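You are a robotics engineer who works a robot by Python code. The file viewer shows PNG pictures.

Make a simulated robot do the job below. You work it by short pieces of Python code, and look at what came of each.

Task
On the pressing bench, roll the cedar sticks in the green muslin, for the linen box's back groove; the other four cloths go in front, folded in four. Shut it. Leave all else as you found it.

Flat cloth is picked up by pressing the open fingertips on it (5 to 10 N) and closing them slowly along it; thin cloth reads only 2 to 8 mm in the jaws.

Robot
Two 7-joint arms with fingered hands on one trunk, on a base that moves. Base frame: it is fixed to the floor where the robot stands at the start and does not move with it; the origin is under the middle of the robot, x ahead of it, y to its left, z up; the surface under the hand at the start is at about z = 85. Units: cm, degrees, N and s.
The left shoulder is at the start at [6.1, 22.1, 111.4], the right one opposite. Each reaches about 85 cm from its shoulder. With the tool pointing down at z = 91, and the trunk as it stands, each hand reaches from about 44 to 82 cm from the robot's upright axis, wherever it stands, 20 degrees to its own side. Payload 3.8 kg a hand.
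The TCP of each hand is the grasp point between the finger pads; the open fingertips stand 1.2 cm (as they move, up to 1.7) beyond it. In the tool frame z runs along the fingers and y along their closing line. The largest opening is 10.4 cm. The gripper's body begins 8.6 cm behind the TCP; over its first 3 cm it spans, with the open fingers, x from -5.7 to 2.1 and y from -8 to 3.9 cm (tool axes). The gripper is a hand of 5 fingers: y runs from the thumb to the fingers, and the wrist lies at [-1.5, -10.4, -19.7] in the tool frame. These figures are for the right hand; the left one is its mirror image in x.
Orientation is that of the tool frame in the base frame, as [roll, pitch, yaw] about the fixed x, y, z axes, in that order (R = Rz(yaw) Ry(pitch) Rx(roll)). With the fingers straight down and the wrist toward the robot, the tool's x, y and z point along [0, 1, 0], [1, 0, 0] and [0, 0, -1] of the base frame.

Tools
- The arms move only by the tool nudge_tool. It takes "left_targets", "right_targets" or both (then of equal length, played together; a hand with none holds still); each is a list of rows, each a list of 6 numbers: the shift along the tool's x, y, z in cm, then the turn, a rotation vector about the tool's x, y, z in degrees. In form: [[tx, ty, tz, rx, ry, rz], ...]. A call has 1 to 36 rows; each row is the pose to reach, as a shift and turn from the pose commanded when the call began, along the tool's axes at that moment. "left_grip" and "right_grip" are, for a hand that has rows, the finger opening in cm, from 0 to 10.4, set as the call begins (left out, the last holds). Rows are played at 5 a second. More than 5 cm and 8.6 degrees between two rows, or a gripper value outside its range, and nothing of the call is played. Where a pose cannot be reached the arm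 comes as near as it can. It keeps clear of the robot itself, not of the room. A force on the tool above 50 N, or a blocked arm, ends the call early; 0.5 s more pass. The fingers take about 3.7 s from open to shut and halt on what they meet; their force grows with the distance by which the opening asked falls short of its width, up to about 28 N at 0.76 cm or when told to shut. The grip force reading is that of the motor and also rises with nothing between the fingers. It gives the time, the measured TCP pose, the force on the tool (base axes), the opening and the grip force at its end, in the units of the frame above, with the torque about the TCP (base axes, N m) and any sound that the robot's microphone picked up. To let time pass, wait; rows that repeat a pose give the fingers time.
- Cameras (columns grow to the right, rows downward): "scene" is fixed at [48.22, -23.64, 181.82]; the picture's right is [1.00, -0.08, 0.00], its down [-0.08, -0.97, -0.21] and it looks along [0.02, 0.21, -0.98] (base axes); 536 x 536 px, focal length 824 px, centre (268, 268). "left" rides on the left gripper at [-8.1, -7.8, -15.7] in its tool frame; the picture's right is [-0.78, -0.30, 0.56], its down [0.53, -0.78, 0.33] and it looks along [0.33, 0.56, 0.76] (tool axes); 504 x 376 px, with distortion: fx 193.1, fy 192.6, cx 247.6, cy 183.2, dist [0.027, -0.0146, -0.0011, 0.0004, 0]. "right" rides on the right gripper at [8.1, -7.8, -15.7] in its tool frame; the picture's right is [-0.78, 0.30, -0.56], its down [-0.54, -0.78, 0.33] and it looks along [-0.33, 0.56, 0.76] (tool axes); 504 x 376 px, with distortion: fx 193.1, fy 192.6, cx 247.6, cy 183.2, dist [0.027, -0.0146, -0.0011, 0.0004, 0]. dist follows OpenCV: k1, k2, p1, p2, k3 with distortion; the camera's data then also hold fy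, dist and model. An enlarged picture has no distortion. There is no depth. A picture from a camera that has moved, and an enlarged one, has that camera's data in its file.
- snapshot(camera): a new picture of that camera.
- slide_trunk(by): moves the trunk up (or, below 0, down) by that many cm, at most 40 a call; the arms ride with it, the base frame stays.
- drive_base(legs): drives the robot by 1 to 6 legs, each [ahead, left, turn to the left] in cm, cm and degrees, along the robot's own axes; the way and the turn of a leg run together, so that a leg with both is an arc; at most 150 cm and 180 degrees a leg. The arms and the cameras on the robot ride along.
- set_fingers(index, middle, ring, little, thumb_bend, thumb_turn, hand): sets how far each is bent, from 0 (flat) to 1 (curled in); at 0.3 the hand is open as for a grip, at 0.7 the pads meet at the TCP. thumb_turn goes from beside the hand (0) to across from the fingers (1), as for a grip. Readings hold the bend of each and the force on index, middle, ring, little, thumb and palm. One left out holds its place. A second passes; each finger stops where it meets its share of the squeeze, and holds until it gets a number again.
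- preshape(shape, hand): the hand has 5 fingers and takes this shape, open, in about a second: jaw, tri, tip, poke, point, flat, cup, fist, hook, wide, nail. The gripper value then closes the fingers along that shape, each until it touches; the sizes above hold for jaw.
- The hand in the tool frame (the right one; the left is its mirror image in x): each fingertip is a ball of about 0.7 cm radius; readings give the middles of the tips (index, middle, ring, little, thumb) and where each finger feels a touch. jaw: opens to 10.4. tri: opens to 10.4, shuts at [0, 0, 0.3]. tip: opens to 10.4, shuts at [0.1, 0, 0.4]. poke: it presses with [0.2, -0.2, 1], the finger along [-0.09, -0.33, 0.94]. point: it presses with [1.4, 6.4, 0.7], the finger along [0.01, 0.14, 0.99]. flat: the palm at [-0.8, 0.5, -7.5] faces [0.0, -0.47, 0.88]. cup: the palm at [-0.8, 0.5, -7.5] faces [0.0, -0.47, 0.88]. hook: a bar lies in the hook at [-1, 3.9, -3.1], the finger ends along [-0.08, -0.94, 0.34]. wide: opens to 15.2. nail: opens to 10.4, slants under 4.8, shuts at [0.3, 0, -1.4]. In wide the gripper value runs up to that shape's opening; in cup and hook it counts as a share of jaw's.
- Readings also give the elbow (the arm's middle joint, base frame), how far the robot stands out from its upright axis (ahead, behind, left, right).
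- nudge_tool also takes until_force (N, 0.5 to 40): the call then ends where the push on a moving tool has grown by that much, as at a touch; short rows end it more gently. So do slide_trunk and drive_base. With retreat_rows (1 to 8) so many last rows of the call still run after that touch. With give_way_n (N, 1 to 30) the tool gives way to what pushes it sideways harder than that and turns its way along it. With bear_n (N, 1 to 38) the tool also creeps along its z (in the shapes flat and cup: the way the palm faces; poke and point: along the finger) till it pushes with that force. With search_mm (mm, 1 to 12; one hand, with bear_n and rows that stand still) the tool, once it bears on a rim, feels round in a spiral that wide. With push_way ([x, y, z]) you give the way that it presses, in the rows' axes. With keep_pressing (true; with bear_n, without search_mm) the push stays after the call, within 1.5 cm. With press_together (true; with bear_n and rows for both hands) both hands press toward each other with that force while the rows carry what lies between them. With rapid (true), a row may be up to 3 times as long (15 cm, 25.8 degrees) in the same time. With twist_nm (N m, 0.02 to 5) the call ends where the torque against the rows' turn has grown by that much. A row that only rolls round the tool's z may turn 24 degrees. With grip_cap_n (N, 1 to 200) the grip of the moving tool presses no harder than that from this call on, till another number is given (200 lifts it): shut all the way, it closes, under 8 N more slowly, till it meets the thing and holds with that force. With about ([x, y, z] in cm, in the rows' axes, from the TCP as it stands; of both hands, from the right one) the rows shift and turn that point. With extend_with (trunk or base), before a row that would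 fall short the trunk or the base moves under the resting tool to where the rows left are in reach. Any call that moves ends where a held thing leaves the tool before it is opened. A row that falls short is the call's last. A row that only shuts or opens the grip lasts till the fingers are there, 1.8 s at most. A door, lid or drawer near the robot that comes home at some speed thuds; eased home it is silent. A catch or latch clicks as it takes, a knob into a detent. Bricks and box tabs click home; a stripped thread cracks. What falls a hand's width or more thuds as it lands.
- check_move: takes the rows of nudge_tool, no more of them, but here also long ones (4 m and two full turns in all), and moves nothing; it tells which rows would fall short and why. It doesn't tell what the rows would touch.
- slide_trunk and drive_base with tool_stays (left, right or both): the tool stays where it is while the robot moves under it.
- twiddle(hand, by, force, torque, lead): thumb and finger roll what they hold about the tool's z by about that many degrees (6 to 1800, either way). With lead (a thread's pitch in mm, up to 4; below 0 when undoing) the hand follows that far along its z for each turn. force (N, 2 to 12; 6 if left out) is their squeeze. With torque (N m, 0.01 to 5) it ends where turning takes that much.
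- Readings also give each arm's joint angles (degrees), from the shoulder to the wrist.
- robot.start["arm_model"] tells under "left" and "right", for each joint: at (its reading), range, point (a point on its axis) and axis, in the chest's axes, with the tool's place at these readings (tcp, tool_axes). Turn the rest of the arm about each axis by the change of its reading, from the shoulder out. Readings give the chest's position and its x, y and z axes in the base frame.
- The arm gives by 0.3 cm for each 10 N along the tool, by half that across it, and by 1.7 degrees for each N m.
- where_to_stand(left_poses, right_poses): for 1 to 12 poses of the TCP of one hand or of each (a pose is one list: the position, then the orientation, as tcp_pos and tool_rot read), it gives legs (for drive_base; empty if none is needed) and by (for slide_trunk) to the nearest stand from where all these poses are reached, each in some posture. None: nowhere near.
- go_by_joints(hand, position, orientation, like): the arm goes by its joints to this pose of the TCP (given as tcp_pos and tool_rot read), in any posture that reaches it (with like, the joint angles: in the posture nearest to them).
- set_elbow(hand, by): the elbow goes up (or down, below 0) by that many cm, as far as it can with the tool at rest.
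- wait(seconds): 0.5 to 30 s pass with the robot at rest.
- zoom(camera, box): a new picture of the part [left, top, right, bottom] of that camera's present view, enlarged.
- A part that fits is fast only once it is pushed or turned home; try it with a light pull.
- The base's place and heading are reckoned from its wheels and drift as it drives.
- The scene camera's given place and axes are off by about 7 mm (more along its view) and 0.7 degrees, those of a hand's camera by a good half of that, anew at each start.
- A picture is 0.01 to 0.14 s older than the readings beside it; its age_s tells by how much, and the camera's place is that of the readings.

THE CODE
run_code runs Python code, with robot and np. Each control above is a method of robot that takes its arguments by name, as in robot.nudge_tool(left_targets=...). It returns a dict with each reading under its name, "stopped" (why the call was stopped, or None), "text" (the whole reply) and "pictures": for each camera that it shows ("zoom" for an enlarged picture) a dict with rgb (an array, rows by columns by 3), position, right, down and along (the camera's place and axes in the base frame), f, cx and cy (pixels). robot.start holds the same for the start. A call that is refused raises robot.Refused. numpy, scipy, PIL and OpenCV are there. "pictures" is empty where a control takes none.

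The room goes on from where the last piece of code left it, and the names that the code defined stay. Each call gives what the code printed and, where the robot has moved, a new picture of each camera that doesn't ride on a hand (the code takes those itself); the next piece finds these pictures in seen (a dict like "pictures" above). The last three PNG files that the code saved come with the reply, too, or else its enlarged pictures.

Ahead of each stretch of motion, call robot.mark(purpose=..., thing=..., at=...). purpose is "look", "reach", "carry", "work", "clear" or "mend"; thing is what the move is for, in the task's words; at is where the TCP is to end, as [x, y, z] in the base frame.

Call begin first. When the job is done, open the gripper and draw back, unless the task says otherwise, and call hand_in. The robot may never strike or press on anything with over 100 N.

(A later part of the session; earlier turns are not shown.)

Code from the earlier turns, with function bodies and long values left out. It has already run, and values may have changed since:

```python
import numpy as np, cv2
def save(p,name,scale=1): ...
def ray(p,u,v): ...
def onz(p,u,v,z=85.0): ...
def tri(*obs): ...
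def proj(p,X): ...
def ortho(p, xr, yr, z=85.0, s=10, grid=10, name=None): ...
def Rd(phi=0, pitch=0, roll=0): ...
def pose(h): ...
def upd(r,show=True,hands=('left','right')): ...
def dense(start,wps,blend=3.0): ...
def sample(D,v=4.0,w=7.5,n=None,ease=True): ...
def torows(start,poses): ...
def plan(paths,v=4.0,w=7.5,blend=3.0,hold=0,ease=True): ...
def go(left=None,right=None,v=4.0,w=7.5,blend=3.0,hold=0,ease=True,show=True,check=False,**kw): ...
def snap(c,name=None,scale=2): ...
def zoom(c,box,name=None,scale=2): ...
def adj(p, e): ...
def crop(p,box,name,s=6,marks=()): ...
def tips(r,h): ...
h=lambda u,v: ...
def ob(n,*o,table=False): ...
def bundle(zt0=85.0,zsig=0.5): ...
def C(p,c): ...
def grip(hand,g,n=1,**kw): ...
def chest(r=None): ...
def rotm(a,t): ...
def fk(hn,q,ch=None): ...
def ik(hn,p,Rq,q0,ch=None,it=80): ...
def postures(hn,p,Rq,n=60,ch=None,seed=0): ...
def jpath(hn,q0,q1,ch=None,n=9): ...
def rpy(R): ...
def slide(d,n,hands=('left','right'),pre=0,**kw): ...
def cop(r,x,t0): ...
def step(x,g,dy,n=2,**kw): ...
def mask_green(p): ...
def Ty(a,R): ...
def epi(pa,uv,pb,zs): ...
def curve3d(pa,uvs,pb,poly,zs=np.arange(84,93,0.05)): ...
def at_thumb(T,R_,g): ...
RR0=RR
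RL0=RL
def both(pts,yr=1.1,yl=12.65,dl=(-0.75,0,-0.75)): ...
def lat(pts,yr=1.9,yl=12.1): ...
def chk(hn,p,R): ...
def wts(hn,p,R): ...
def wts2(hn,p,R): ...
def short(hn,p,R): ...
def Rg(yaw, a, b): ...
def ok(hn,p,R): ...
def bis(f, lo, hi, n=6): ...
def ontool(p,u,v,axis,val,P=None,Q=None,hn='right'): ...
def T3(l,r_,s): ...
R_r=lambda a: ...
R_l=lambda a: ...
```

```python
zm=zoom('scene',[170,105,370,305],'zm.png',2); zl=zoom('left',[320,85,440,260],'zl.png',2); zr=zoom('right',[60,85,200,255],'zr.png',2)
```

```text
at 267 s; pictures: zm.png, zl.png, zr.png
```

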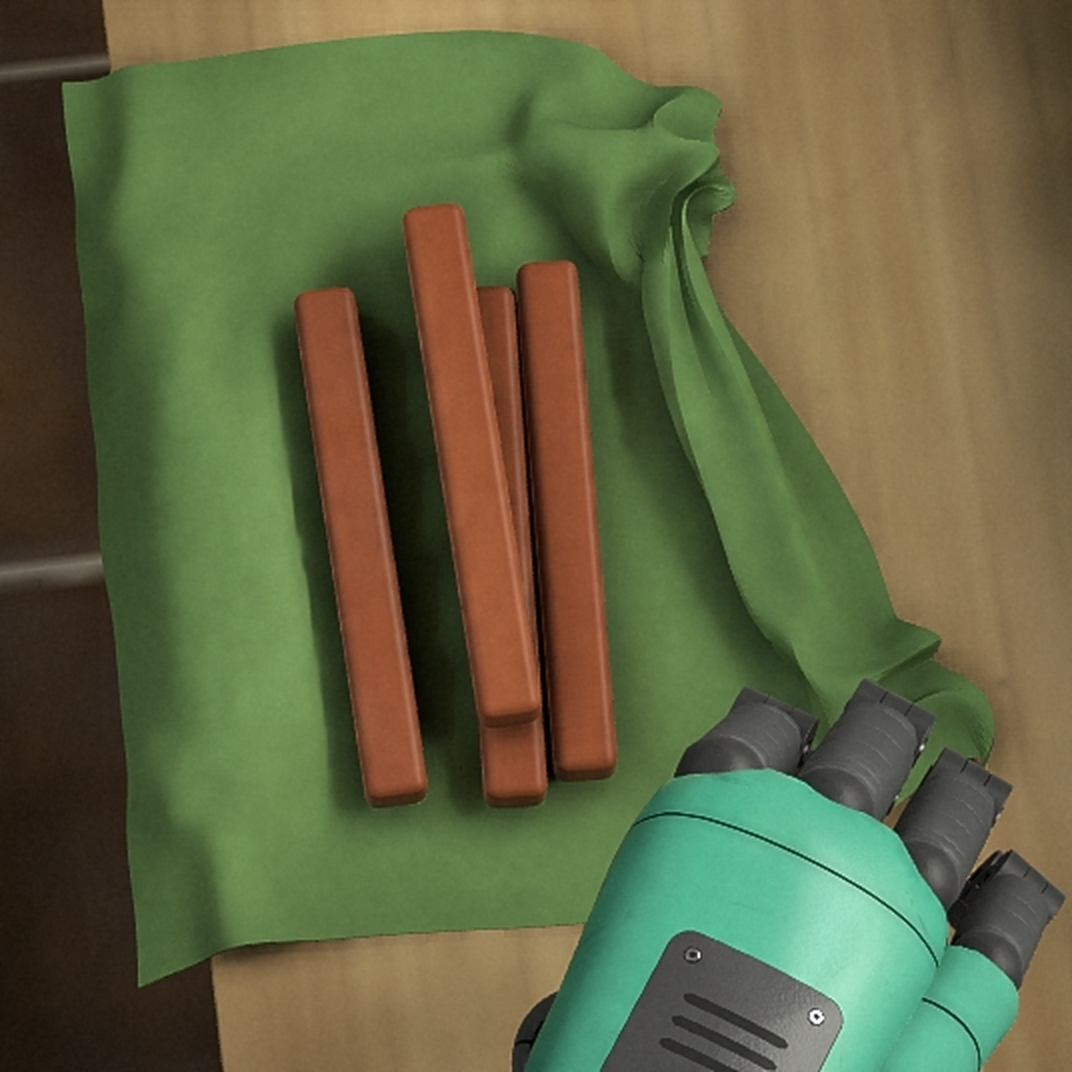

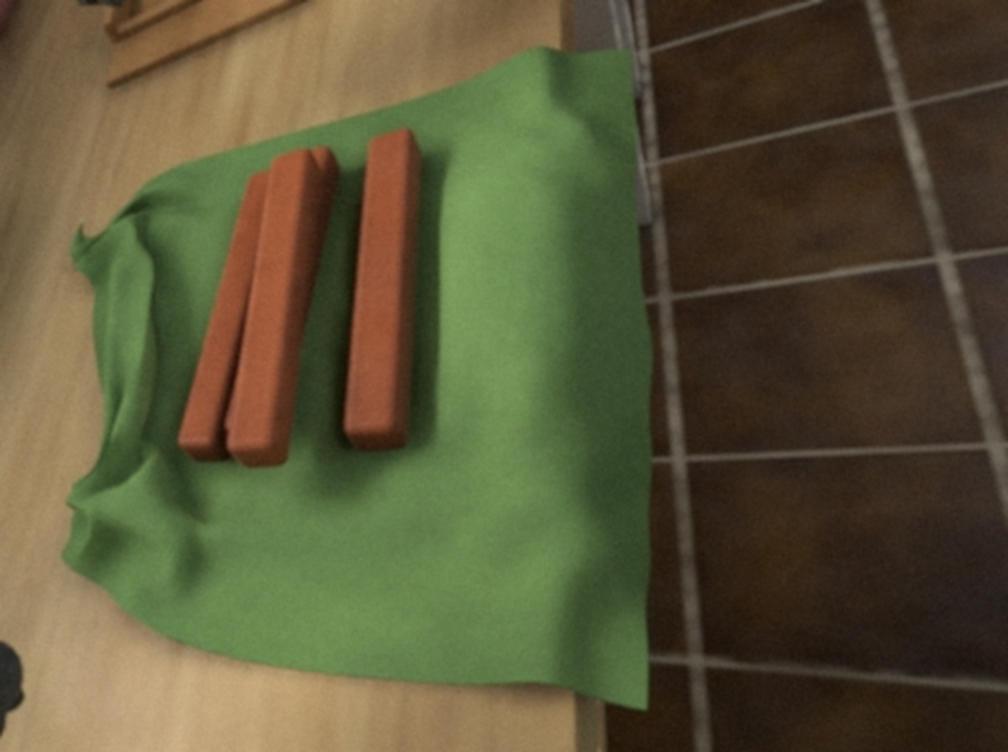

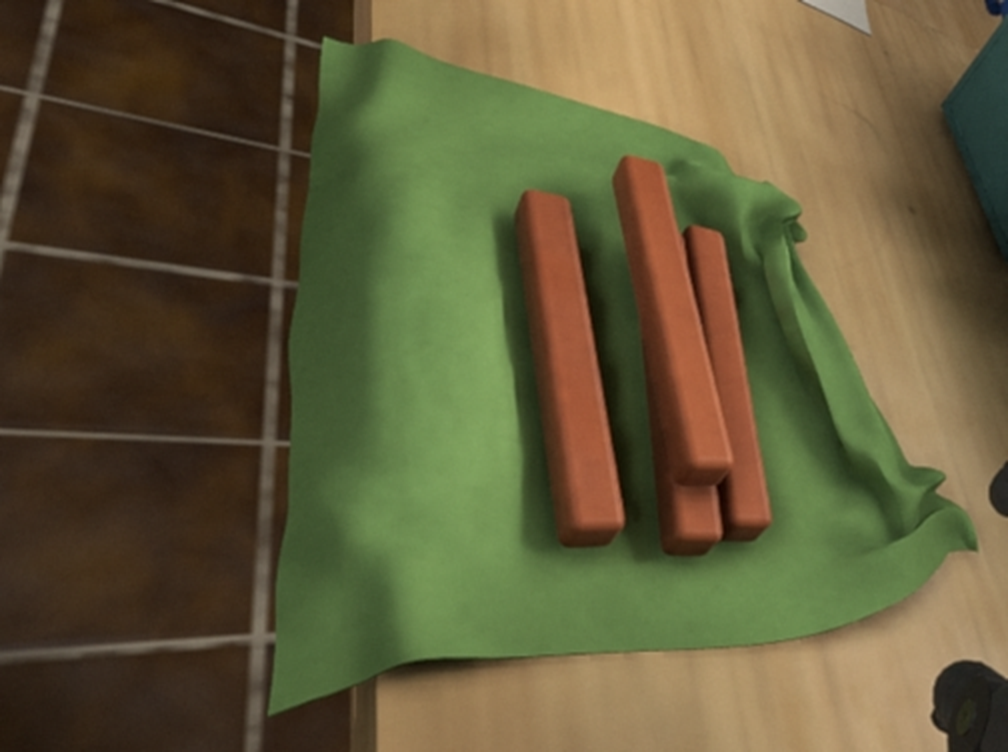

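```python
pL=C(zl,'left'); pR=C(zr,'right'); pm=C(zm,'scene')
print('L corner',T3((647,710),(323,38),(63,82)),T3(None,(323,38),(63,82)))
print('R corner',T3((631,50),(269,714),(139,987)),T3(None,(269,714),(139,987)))
curve3d(pm,[(70,150),(78,220),(87,350),(98,500),(112,620),(128,780),(135,900)],pR,[(323,38),(311,150),(298,280),(289,350),(289,440),(286,530),(276,620),(269,714)],zs=np.arange(81,88,0.05))
print('bench edge',onz(pm,108/2,60/2,85.15),onz(pm,213/2,965/2,85.15))
for n_,a,b,z in (('A',(323,290),(396,795),86.55),('C',(490,288),(514,795),86.55),('D',(547,263),(586,768),86.55),('B',(433,207),(510,712),87.85)):
    print(n_,onz(pm,a[0]/2,a[1]/2,z).round(2),onz(pm,b[0]/2,b[1]/2,z).round(2))
print(RR0.as_euler('xyz',degrees=True),RL0.as_euler('xyz',degrees=True))
```

```text
L corner (array([42.03, 18.03, 84.7 ]), [0.58, 0.59, 0.01]) (array([42.33, 17.9 , 84.91]), [0.29, 0.29])
R corner (array([42.41, -3.31, 84.3 ]), [0.63, 0.62, 0.21]) (array([42.75, -4.44, 88.62]), [0.05, 0.05])
(70, 150) [42.22 15.47 86.8 ] 16.5
(78, 220) [42.37 13.32 87.95] 7.8
(87, 350) [42.39 10.24 87.95] 7.6
(98, 500) [42.43  6.74 87.95] 7.1
(112, 620) [42.56  4.07 87.6 ] 0.2
(128, 780) [42.71  0.33 87.95] 2.7
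(135, 900) [42.7  -2.34 87.95] 6.2
bench edge [43.12 18.31 85.15] [44.18 -3.32 85.15]
A [47.72 11.78 86.55] [48.5  -0.1  86.55]
C [51.49 11.54 86.55] [51.1  -0.3  86.55]
D [52.83 12.05 86.55] [52.74  0.2  86.55]
B [50.32 13.08 87.85] [51.12  1.26 87.85]
[130.   0. 112.] [130.   0.  71.]
at 267 s; pictures: none, as the robot has not moved
```

```python
robot.mark(purpose='reach',thing='green muslin',at=[43.5,1.5,86])
DL=np.array([-0.75,0,-0.75]); DR=np.array([0.1,0,0]); g=3.2
def thR(x,z,y=1.0): return (at_thumb(np.array([x,y,z])+DR,RR0,g),RR0)
def thL(x,z,y=13.5): return (at_thumb(np.array([x,y,z])+DL,RL0,g),RL0)
wr=[([47,-2,93.5],Rd(38,35)),thR(40.0,87.5),thR(40.4,83.3),thR(42.3,83.2)]
wl=[([46,17,93],Rd(-36,35)),thL(39.6,87.5),thL(40.0,83.3),thL(41.8,83.2)]
c=go(left=wl,right=wr,check=True)
if 'every row is in reach' in c['text']:
    r=go(left=wl,right=wr,v=2.5,blend=1.2,left_grip=g,right_grip=g)
    zl=zoom('left',[200,100,420,300],'zl.png',2); zr=zoom('right',[90,100,310,300],'zr.png',2); zm=zoom('scene',[150,105,350,305],'zm.png',2)
    print(tips(r,'left'),tips(r,'right'))
```

```text
10 rows: every row is in reach
left fingertips at the last pose, as now bent (base frame): [[43.9, 11.9, 86.2], [44.4, 13.5, 86.2], [44.7, 15.1, 86.5], [44.4, 16.9, 87.4], [40.9, 13.5, 82.3]]
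right fingertips at the last pose, as now bent (base frame): [[45.2, 2.7, 87.0], [45.8, 1.1, 87.0], [46.2, -0.5, 87.3], [46.0, -2.2, 88.1], [42.3, 0.9, 83.1]]
t 269.2 stopped: None
  left [42.29 13.07 84.51] [130.   0.  71.] F [ 0.2 -0.3  0. ] gap 3.14 gf 0.1 ff [0.0, 0.0, 0.0, 0.0, 0.0, 0.0]
  right [43.57  1.48 85.29] [129.9  -0.2 112. ] F [ 0.2  0.1 -0.3] gap 3.22 gf 0.2 ff [0.0, 0.0, 0.0, 0.0, 0.0, 0.0]
  >> left joints allow a turn about the tool's z of: [130.0, -60.0]
  >> right joints allow a turn about the tool's z of: [20.0, -60.0]
[[43.8  11.93 86.02]
 [44.27 13.49 86.02]
 [44.61 15.1  86.32]
 [44.31 16.92 87.34]
 [41.   13.51 82.4 ]] [[44.95  2.72 86.82]
 [45.62  1.14 86.77]
 [46.04 -0.57 87.11]
 [45.83 -2.28 88.05]
 [42.32  0.97 83.3 ]]
at 269 s; pictures: scene, zl.png, zr.png, zm.png
```

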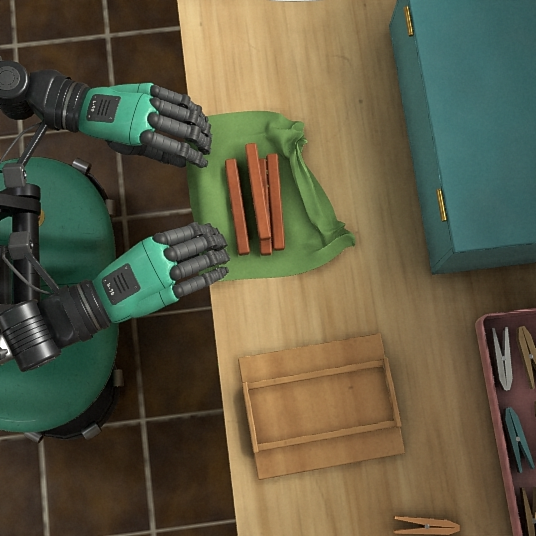

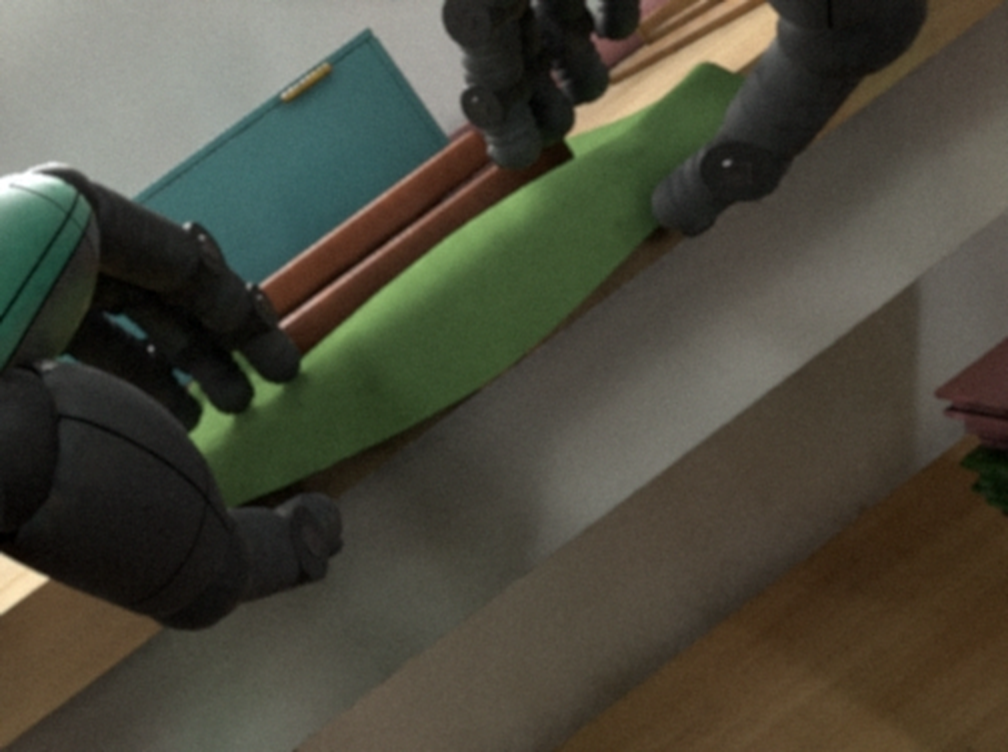

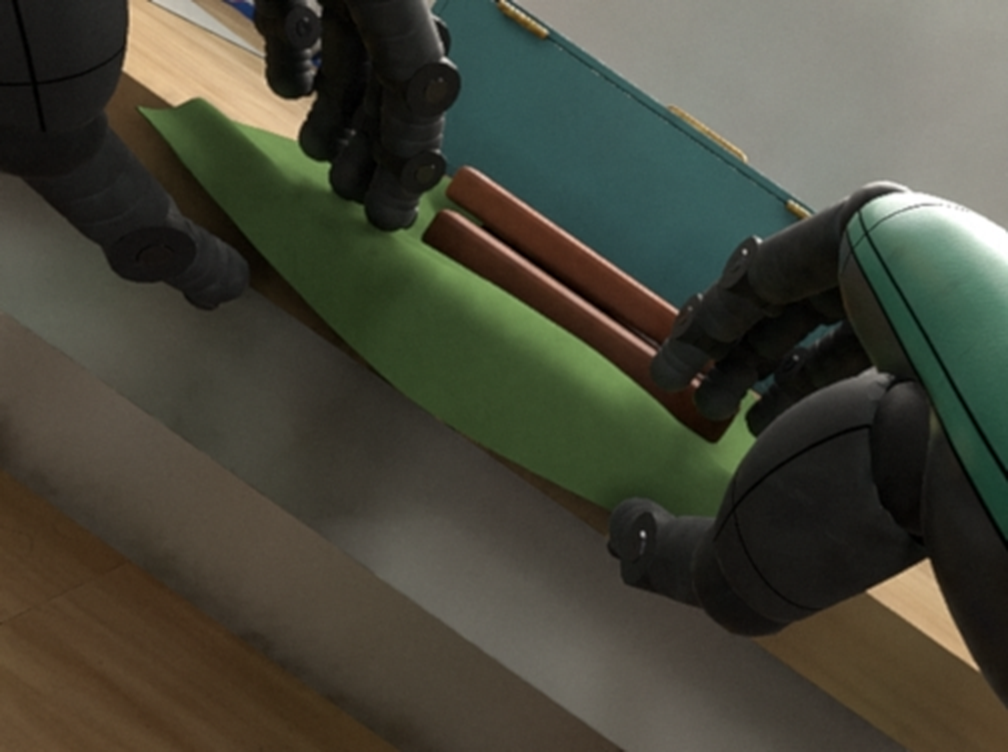

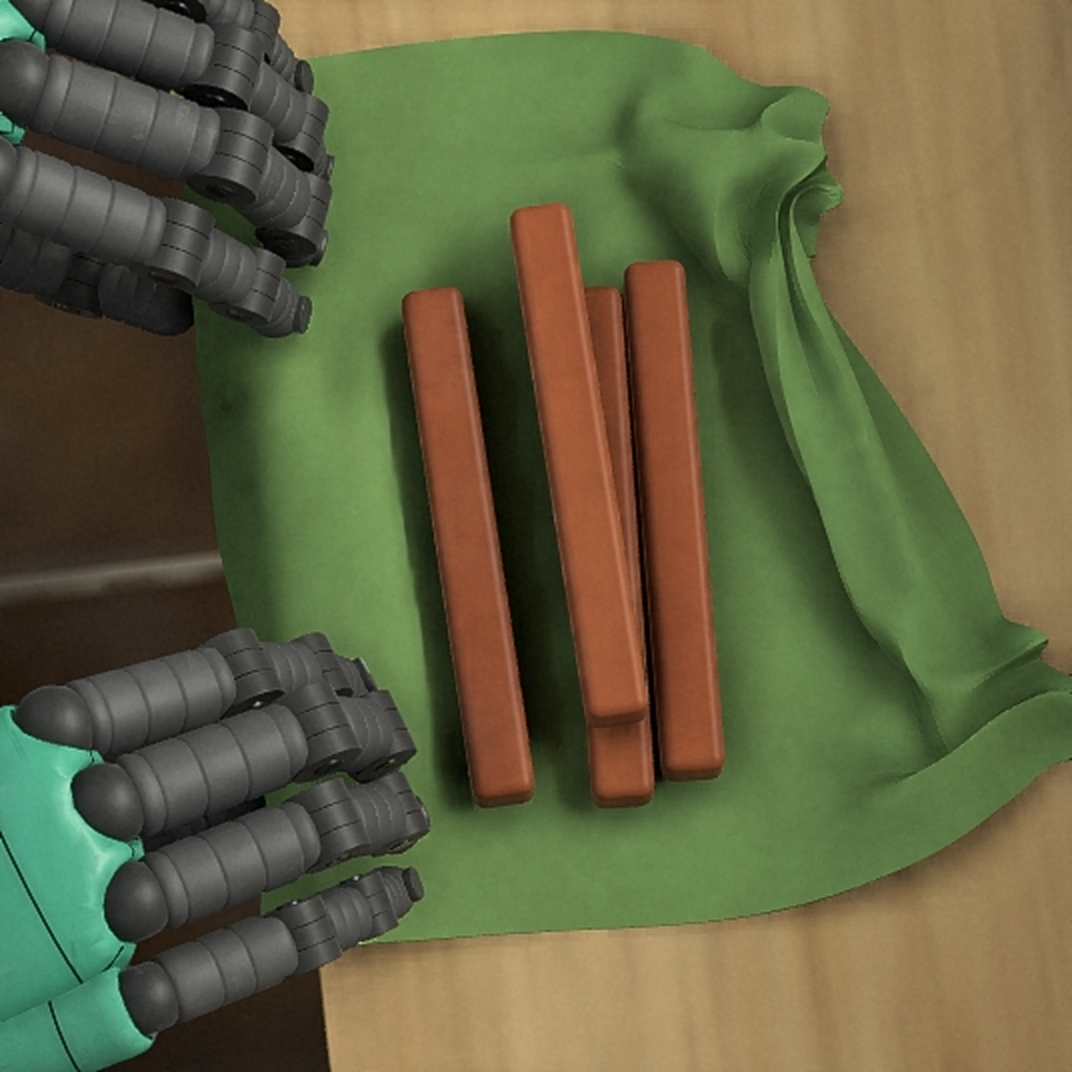

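```python
pL=C(zl,'left'); pR=C(zr,'right'); pm=C(zm,'scene')
hemx=lambda y: np.interp(y,[-3.3,1,4,7,10,13.5,18],[42.45,42.55,42.45,42.3,42.2,42.15,42.1])
def hem(p,uvs,dx=0):
    for u,v in uvs:
        o,d=ray(p,u/2,v/2); t=10
        for _ in range(6): t=(hemx((o+d*t)[1])+dx-o[0])/d[0]
        print((u,v),(o+d*t).round(2))
print('right cam'); hem(pR,[(137,108),(200,185),(260,255),(330,325),(400,390),(500,450),(610,508)])
print('left cam'); hem(pL,[(232,507),(300,480),(380,442),(470,395),(560,325),(655,230)],-0.4)
print('thumb R in L cam / L in R cam')
print(np.array(proj(pL,tips(r,'right')[4]-np.array([0.5,0,0.6])))*2,np.array(proj(pR,tips(r,'left')[4]+np.array([0.75,0,0.75])))*2,np.array(proj(pm,tips(r,'left')[4]+np.array([0.75,0,0.75])))*2)
```

```text
right cam
(137, 108) [42.11 17.52 84.64]
(200, 185) [42.13 15.06 83.99]
(260, 255) [42.16 12.77 83.45]
(330, 325) [42.2  10.29 83.06]
(400, 390) [42.27  7.9  82.76]
(500, 450) [42.4   4.97 83.  ]
(610, 508) [42.52  1.88 83.45]
left cam
(232, 507) [41.73 14.92 84.  ]
(300, 480) [41.76 13.11 83.55]
(380, 442) [41.79 10.88 83.16]
(470, 395) [41.86  8.3  82.79]
(560, 325) [41.98  5.34 82.9 ]
(655, 230) [42.12  1.9  83.47]
thumb R in L cam / L in R cam
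[707.45 232.94] [219.19 246.55] [175.66 288.84]
at 269 s; pictures: none, as the robot has not moved
```

```python
RR0=Rd(22,61); RL0=Rd(-19,61); g=4.4
wr=[thR(41.7,82.3),thR(43.0,82.2),thR(43.0,84.0),thR(42.65,85.3)]
wl=[thL(41.3,82.3),thL(42.45,82.2),thL(42.45,84.0),thL(42.1,85.3)]
c=go(left=wl,right=wr,check=True)
if 'every row is in reach' in c['text']:
    r=go(left=wl[:1],right=wr[:1],v=0.7,w=3,left_grip=g,right_grip=g)
    print(tips(r,'left'),tips(r,'right'))
    r=go(left=wl[1:],right=wr[1:],v=0.7,blend=0.3)
    zl=zoom('left',[200,100,420,300],'zl.png',2); zr=zoom('right',[90,100,310,300],'zr.png',2); zm=zoom('scene',[150,105,350,305],'zm.png',2)
    print(tips(r,'left'),tips(r,'right'))
```

```text
4 rows: every row is in reach
left fingertips at the last pose, as now bent (base frame): [[43.7, 12.1, 89.1], [44.1, 13.7, 89.2], [44.4, 15.3, 89.4], [44.1, 17.1, 90.2], [41.6, 13.4, 85.1]]
right fingertips at the last pose, as now bent (base frame): [[45.0, 2.5, 89.9], [45.6, 0.9, 89.9], [46.0, -0.7, 90.2], [45.7, -2.5, 90.9], [43.0, 1.1, 85.8]]
t 270.6 stopped: None
  left [41.64 13.08 84.31] [119.1  -0.1  71.2] F [ 0.3 -0.3  0. ] gap 4.31 gf 0.2 ff [0.0, 0.1, 0.1, 0.1, 0.0, 0.0]
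  right [42.88  1.42 84.99] [119.1   0.3 111.9] F [-0.2  0.2  0. ] gap 4.26 gf 0.0 ff [0.0, 0.0, 0.1, 0.0, 0.0, 0.0]
  >> left joints allow a turn about the tool's z of: [290.0, -70.0]
  >> right joints allow a turn about the tool's z of: [30.0, -90.0]
[[43.08 11.93 86.7 ]
 [43.69 13.61 86.63]
 [43.89 15.21 86.93]
 [43.42 17.   87.61]
 [40.51 13.44 81.49]] [[44.27  2.61 87.26]
 [44.9   1.08 87.38]
 [45.28 -0.53 87.65]
 [44.92 -2.41 88.29]
 [41.76  0.93 82.26]]
t 272.7 stopped: None
  left [42.48 13.16 87.25] [119.2  -0.1  71.1] F [ 0.4 -0.5 -0.1] gap 4.31 gf 0.1 ff [0.0, 0.1, 0.0, 0.0, 0.0, 0.0]
  right [43.94  1.44 88.1 ] [118.9  -0.1 111.8] F [-0.2  0.   0.1] gap 4.26 gf 0.1 ff [0.1, 0.0, 0.0, 0.1, 0.1, 0.0]
  >> left joints allow a turn about the tool's z of: [300.0, -70.0]
  >> right joints allow a turn about the tool's z of: [30.0, -80.0]
[[43.92 12.01 89.64]
 [44.54 13.69 89.57]
 [44.74 15.29 89.87]
 [44.27 17.07 90.55]
 [41.34 13.52 84.44]] [[45.33  2.61 90.38]
 [45.96  1.08 90.48]
 [46.33 -0.54 90.75]
 [45.97 -2.42 91.37]
 [42.82  0.98 85.37]]
at 273 s; pictures: scene, zl.png, zr.png, zm.png
```

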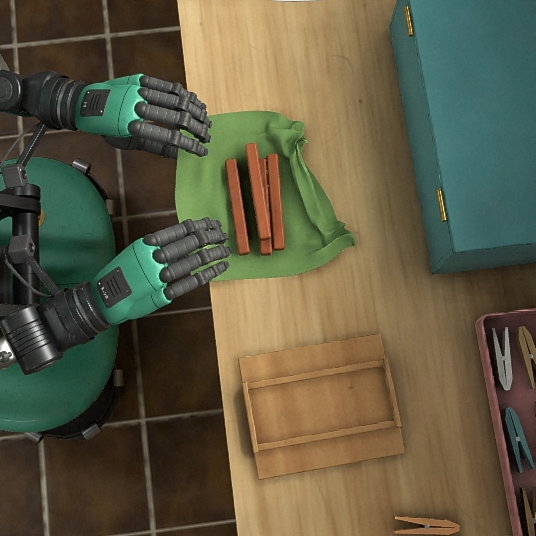

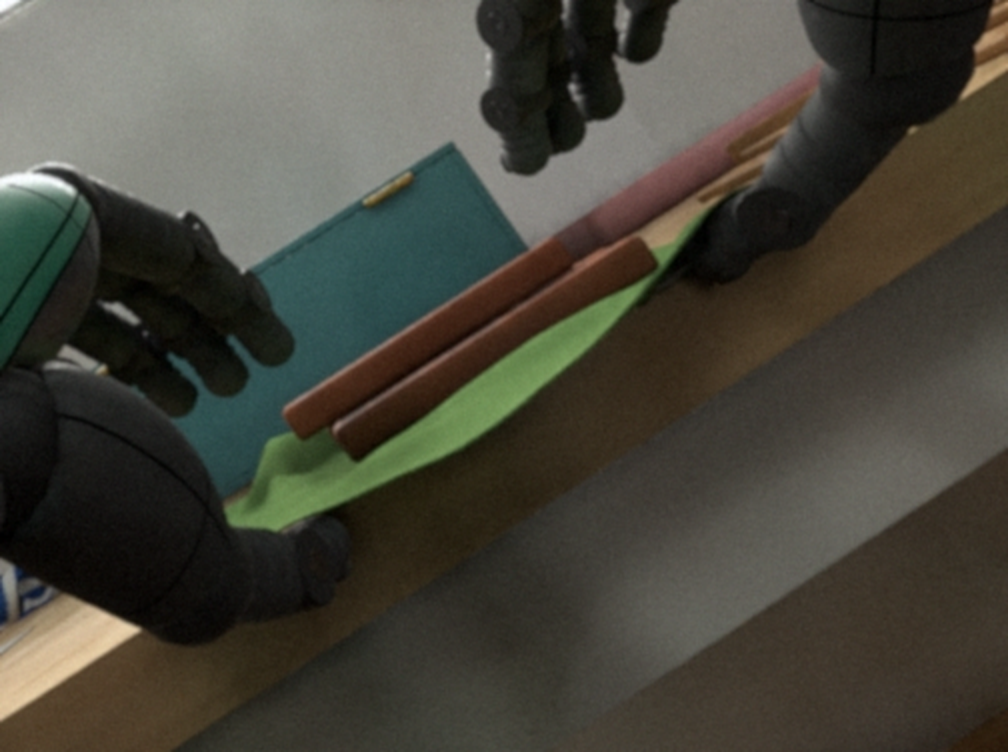

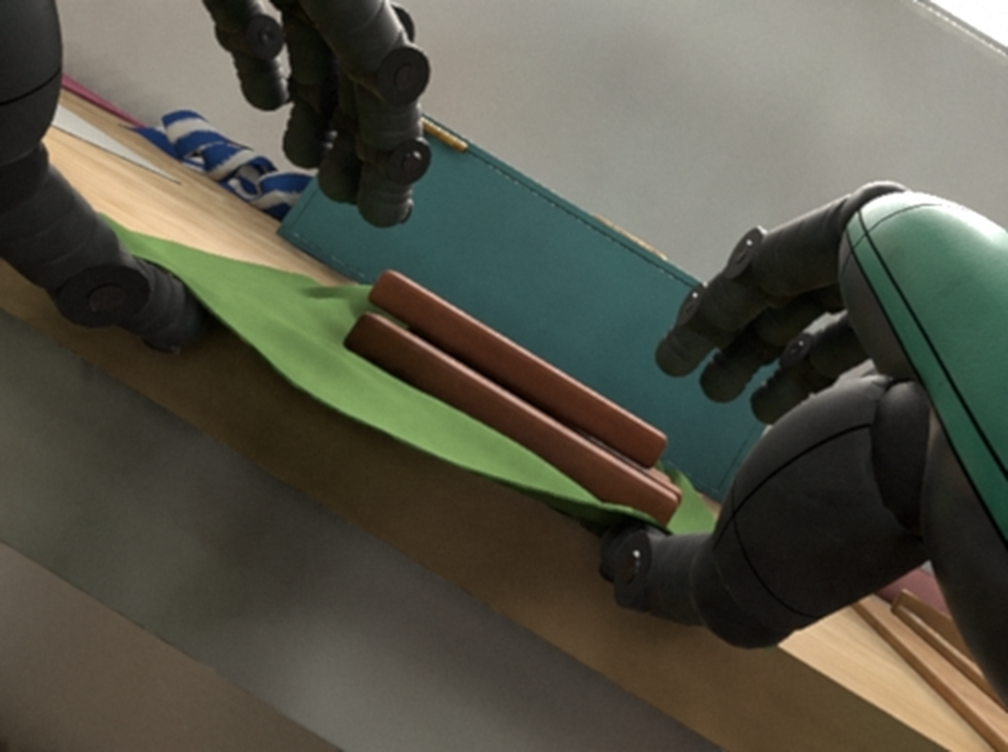

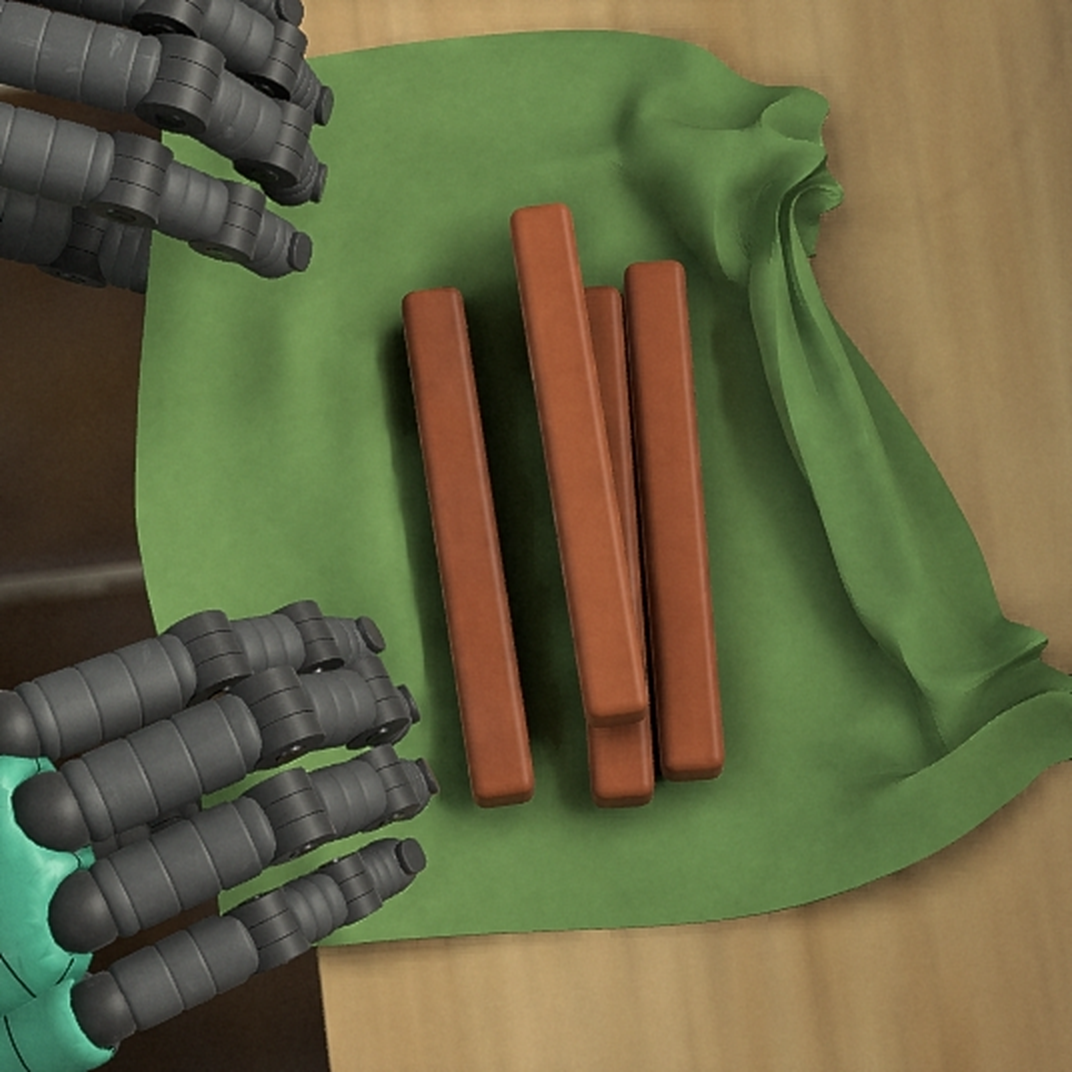

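```python
rows=[[0,-2.15*min(i+1,10)/10,-0.25*min(i+1,5)/5,0,0,0] for i in range(13)]
r=upd(robot.nudge_tool(left_targets=rows,right_targets=rows,left_grip=0,right_grip=0,grip_cap_n=7))
r=grip('both',0,1,grip_cap_n=16)
zl=zoom('left',[200,100,420,300],'zl.png',2); zr=zoom('right',[90,100,310,300],'zr.png',2); zm=zoom('scene',[150,105,350,305],'zm.png',2)
print(tips(r,'left'),tips(r,'right'),r['left_fingertips'],r['right_fingertips'])
```

```text
t 275.4 stopped: None
  left [41.25 13.59 85.54] [119.1  -0.1  71.1] F [ 0.1 -0.7  0.5] gap 0.0 gf 7.2 ff [0.0, 0.0, 0.1, 0.0, 0.0, 0.0]
  right [42.74  0.94 86.35] [118.9  -0.1 111.9] F [-0.3  0.3  0.1] gap 0.0 gf 6.9 ff [0.0, 0.1, 0.0, 0.1, 0.0, 0.0]
  >> left joints allow a turn about the tool's z of: [50.0, -70.0]
  >> right joints allow a turn about the tool's z of: [30.0, -80.0]
t 276.1 stopped: None
  left [41.26 13.6  85.55] [119.1  -0.1  71.1] F [ 0.2 -0.3  0.4] gap 0.0 gf 15.8 ff [0.0, 0.0, 0.0, 0.0, 0.0, 0.0]
  right [42.74  0.94 86.36] [118.9  -0.1 111.9] F [-0.2  0.2  0.1] gap 0.0 gf 16.3 ff [0.0, 0.1, 0.1, 0.1, 0.0, 0.0]
  >> left joints allow a turn about the tool's z of: [50.0, -70.0]
  >> right joints allow a turn about the tool's z of: [30.0, -80.0]
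[[41.29 12.32 85.53]
 [42.09 14.46 85.37]
 [42.17 16.13 85.54]
 [41.7  17.96 86.33]
 [41.28 13.35 85.01]] [[43.01  1.39 86.37]
 [43.43  0.15 86.16]
 [43.81 -1.62 86.38]
 [43.43 -3.44 87.14]
 [42.75  0.77 85.38]] [[-1.2, 0.2, 0.4], [1.08, 0.09, 0.53], [2.69, 0.01, 0.04], [4.27, 0.19, -1.25], [-0.23, -0.42, 0.35]] [[0.32, 0.21, 0.36], [-0.99, 0.0, 0.4], [-2.77, 0.04, 0.02], [-4.32, 0.21, -1.25], [-0.16, -0.88, 0.43]]
at 276 s; pictures: scene, zl.png, zr.png, zm.png
```

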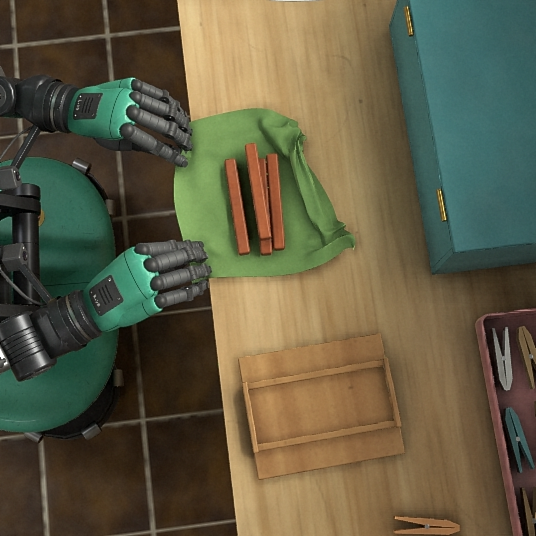

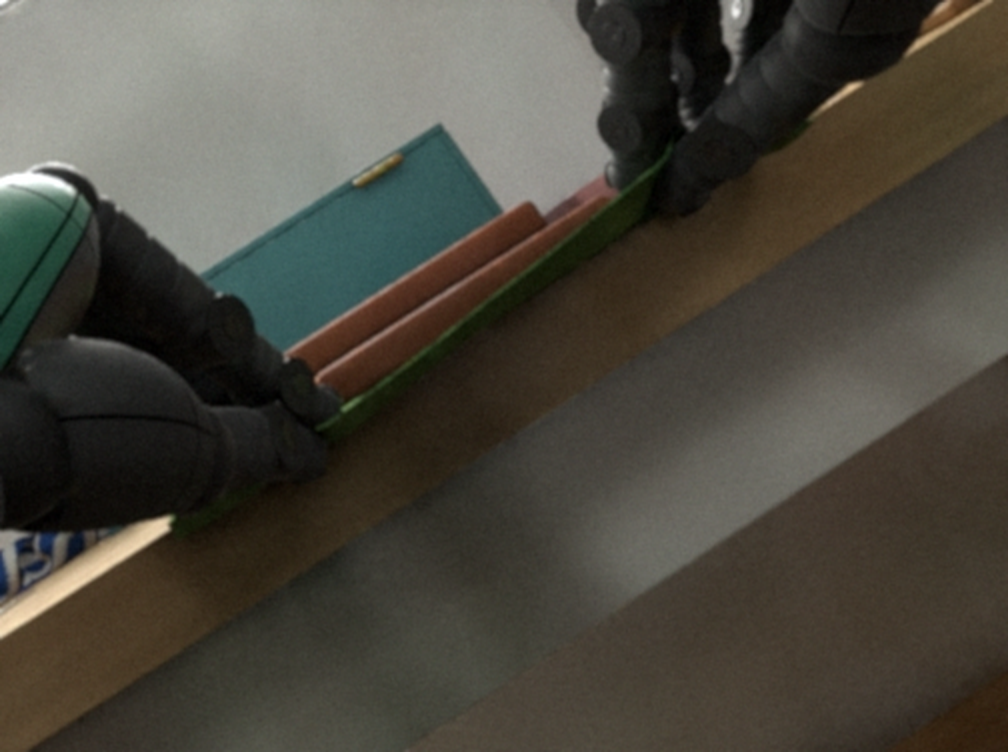

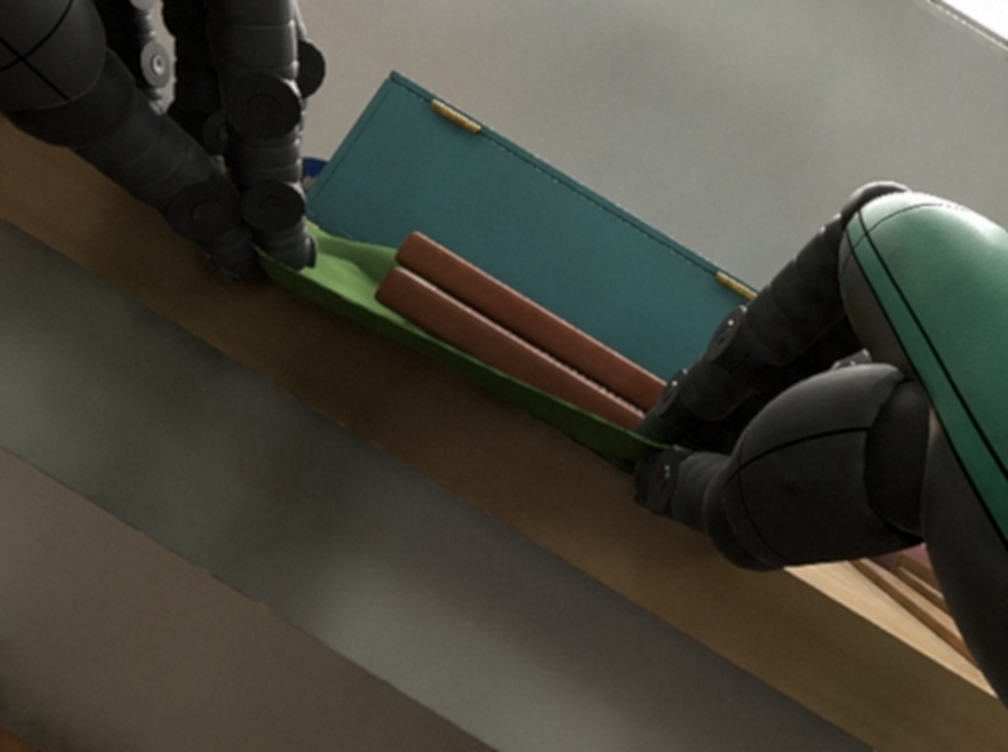

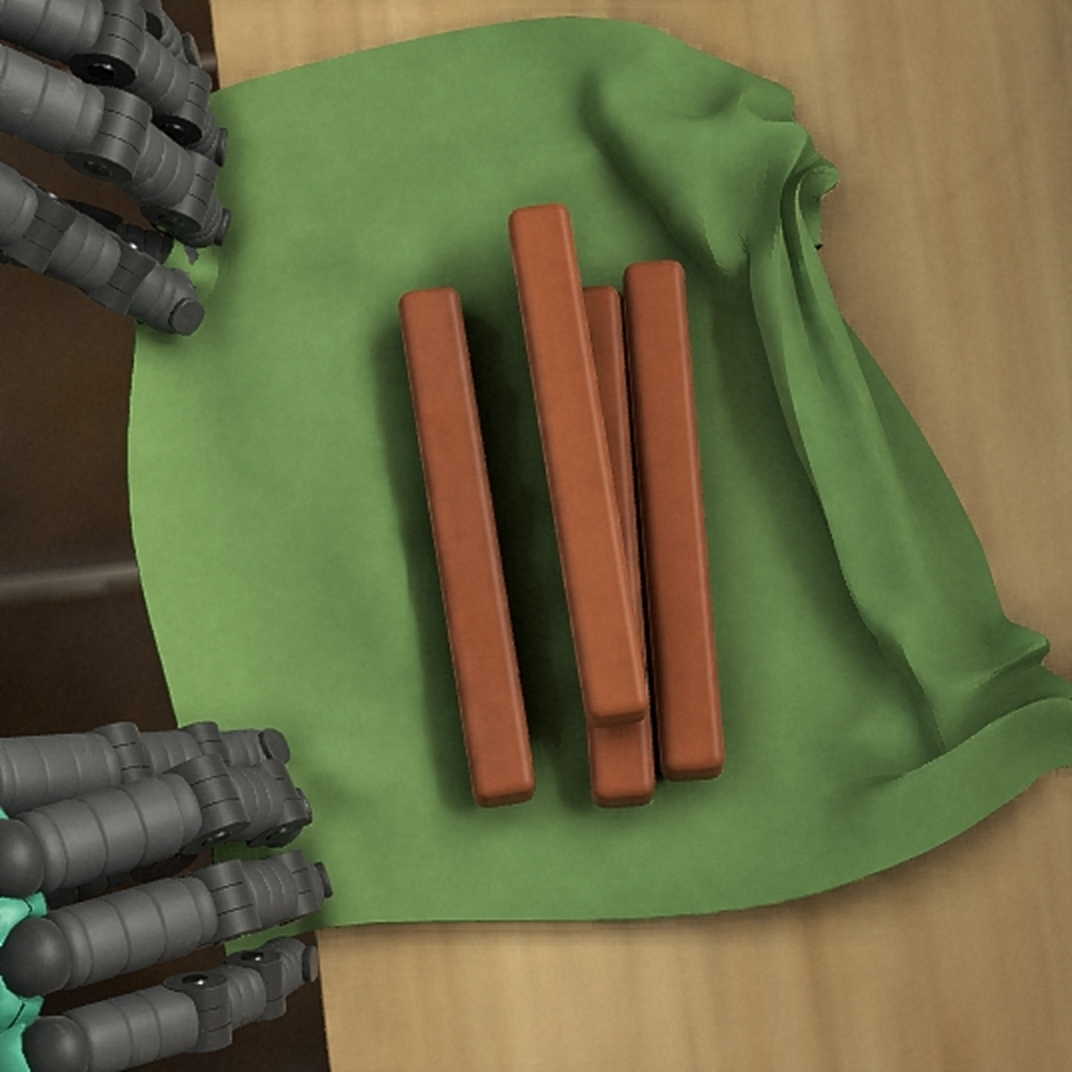

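```python
robot.mark(purpose='work',thing='green muslin',at=[54.2,1.0,88.6])
def nf(pts):
    wr=[([xr+0.1,0.95,zr_],Ty(a,RR0)) for xr,zr_,xl,zl_,a in pts]
    wl=[([xl-0.65,13.55,zl_-0.7],Ty(a,RL0)) for xr,zr_,xl,zl_,a in pts]
    return wl,wr
P1=[(43.4,88.4,42.7,88.4,-8),(45.5,90.2,44.9,90.3,-25),(48.3,91.0,48.0,91.2,-45)]
P2=[(51.3,90.9,51.2,91.3,-65),(53.3,89.8,53.4,90.4,-80),(54.1,88.7,54.3,89.4,-88)]
wl,wr=nf(P1+P2); c=go(left=wl,right=wr,check=True,v=0.8,w=4)
if 'every row is in reach' in c['text']:
    wl,wr=nf(P1); r=go(left=wl,right=wr,v=0.7,w=4,blend=0.8)
    zl=zoom('left',[200,100,420,300],'zl.png',2); zr=zoom('right',[90,100,310,300],'zr.png',2); zm=zoom('scene',[170,95,370,295],'zm.png',2)
```

```text
24 rows: every row is in reach
left fingertips at the last pose, as now bent (base frame): [[53.7, 12.2, 88.7], [53.6, 14.3, 87.9], [53.7, 16.0, 87.8], [54.5, 17.8, 88.2], [53.1, 13.1, 88.7]]
right fingertips at the last pose, as now bent (base frame): [[54.2, 1.4, 88.4], [54.0, 0.2, 88.0], [54.2, -1.6, 87.6], [55.0, -3.4, 88.0], [53.2, 0.8, 88.7]]
t 279.5 stopped: None
  left [47.4  13.48 90.5 ] [162.3  13.6  75.9] F [ 0.3 -0.6  0.6] gap 0.0 gf 16.1 ff [0.0, 0.0, 0.0, 0.0, 0.1, 0.0]
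  right [48.36  0.96 90.98] [161.9 -15.5 105.9] F [0.  0.4 0.2] gap 0.0 gf 16.0 ff [0.0, 0.0, 0.0, 0.0, 0.0, 0.0]
  >> left joints allow a turn about the tool's z of: [230.0, -80.0]
  >> right joints allow a turn about the tool's z of: [50.0, -210.0]
at 280 s; pictures: scene, zl.png, zr.png, zm.png
```

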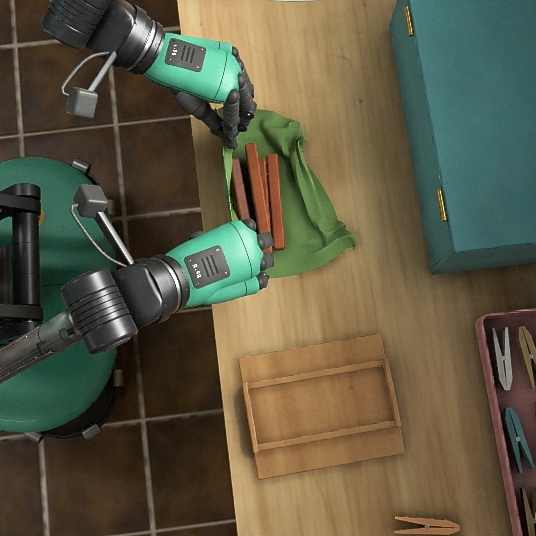

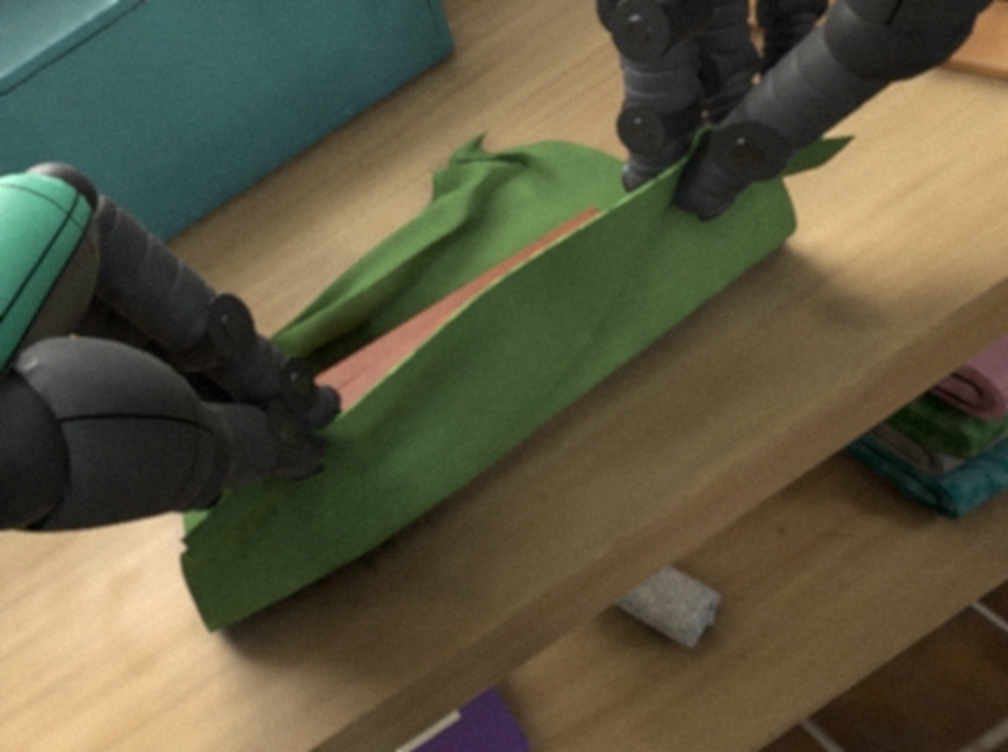

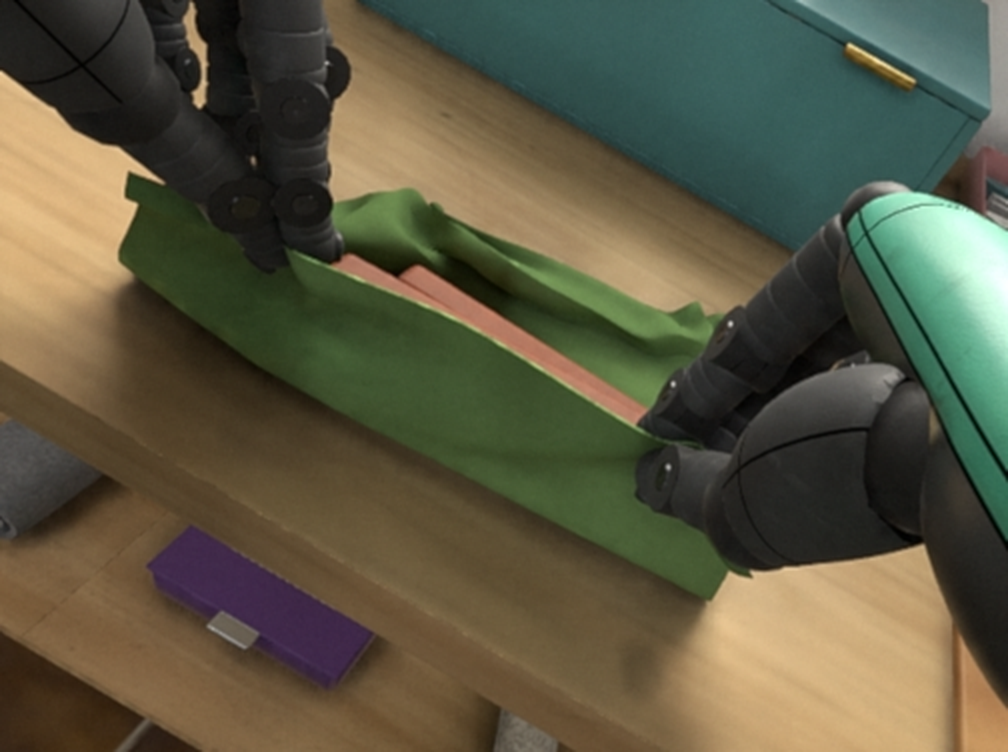

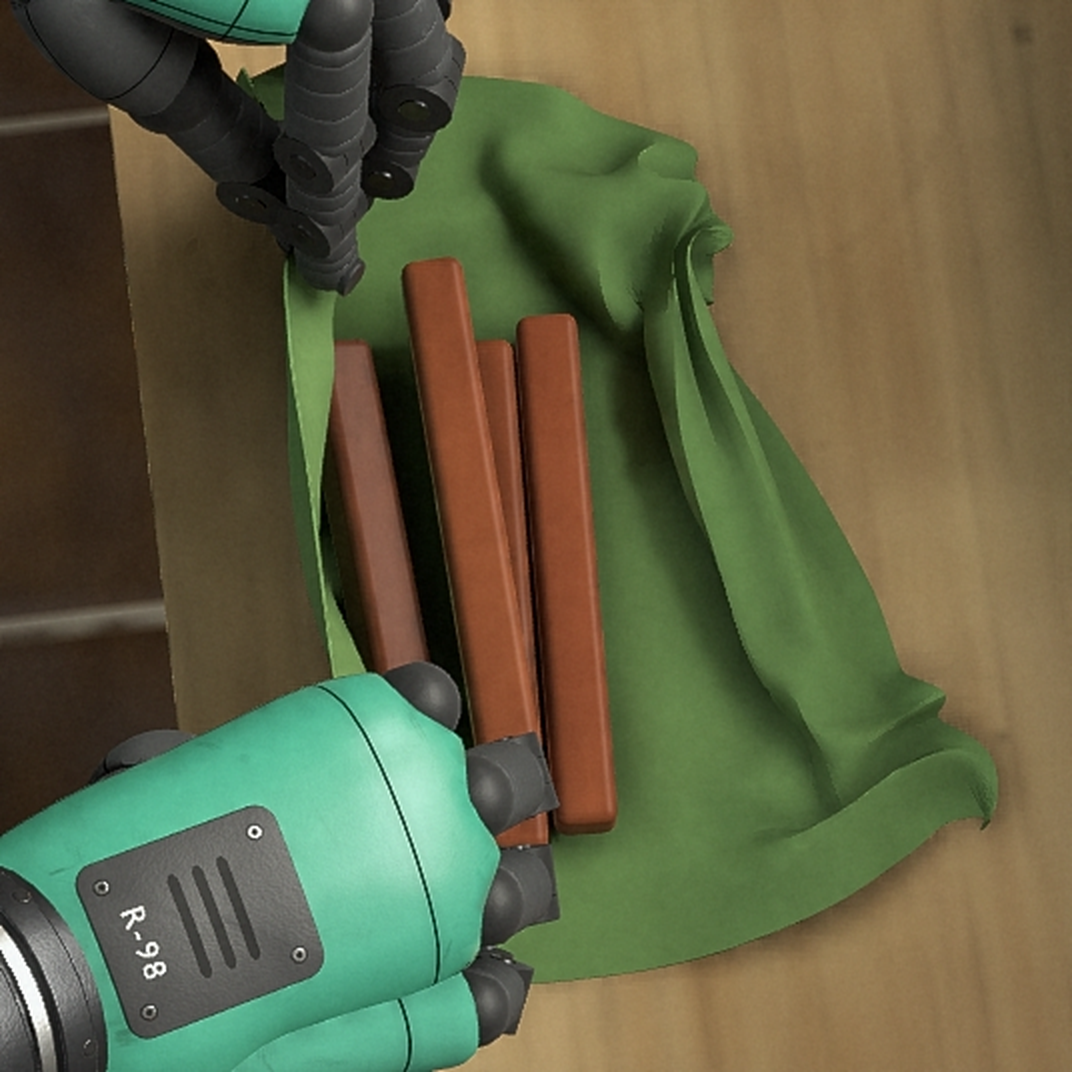

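```python
wl,wr=nf(P2); r=go(left=wl,right=wr,v=0.6,w=4,blend=0.8)
zl=zoom('left',[200,80,420,300],'zl.png',2); zr=zoom('right',[90,80,310,300],'zr.png',2); zm=zoom('scene',[190,95,390,295],'zm.png',2)
```

```text
t 282.7 stopped: None
  left [53.62 13.57 88.63] [-153.    18.8   89.5] F [ 0.3 -0.9  0.1] gap 0.0 gf 15.9 ff [0.1, 0.0, 0.0, 0.0, 0.0, 0.0]
  right [54.26  1.01 88.71] [-153.   -21.9   90.9] F [-0.1  0.7 -0.1] gap 0.0 gf 16.0 ff [0.0, 0.0, 0.1, 0.1, 0.0, 0.0]
  >> left joints allow a turn about the tool's z of: [80.0, -80.0]
  >> right joints allow a turn about the tool's z of: [100.0, -80.0]
at 285 s; pictures: scene, zl.png, zr.png, zm.png
```

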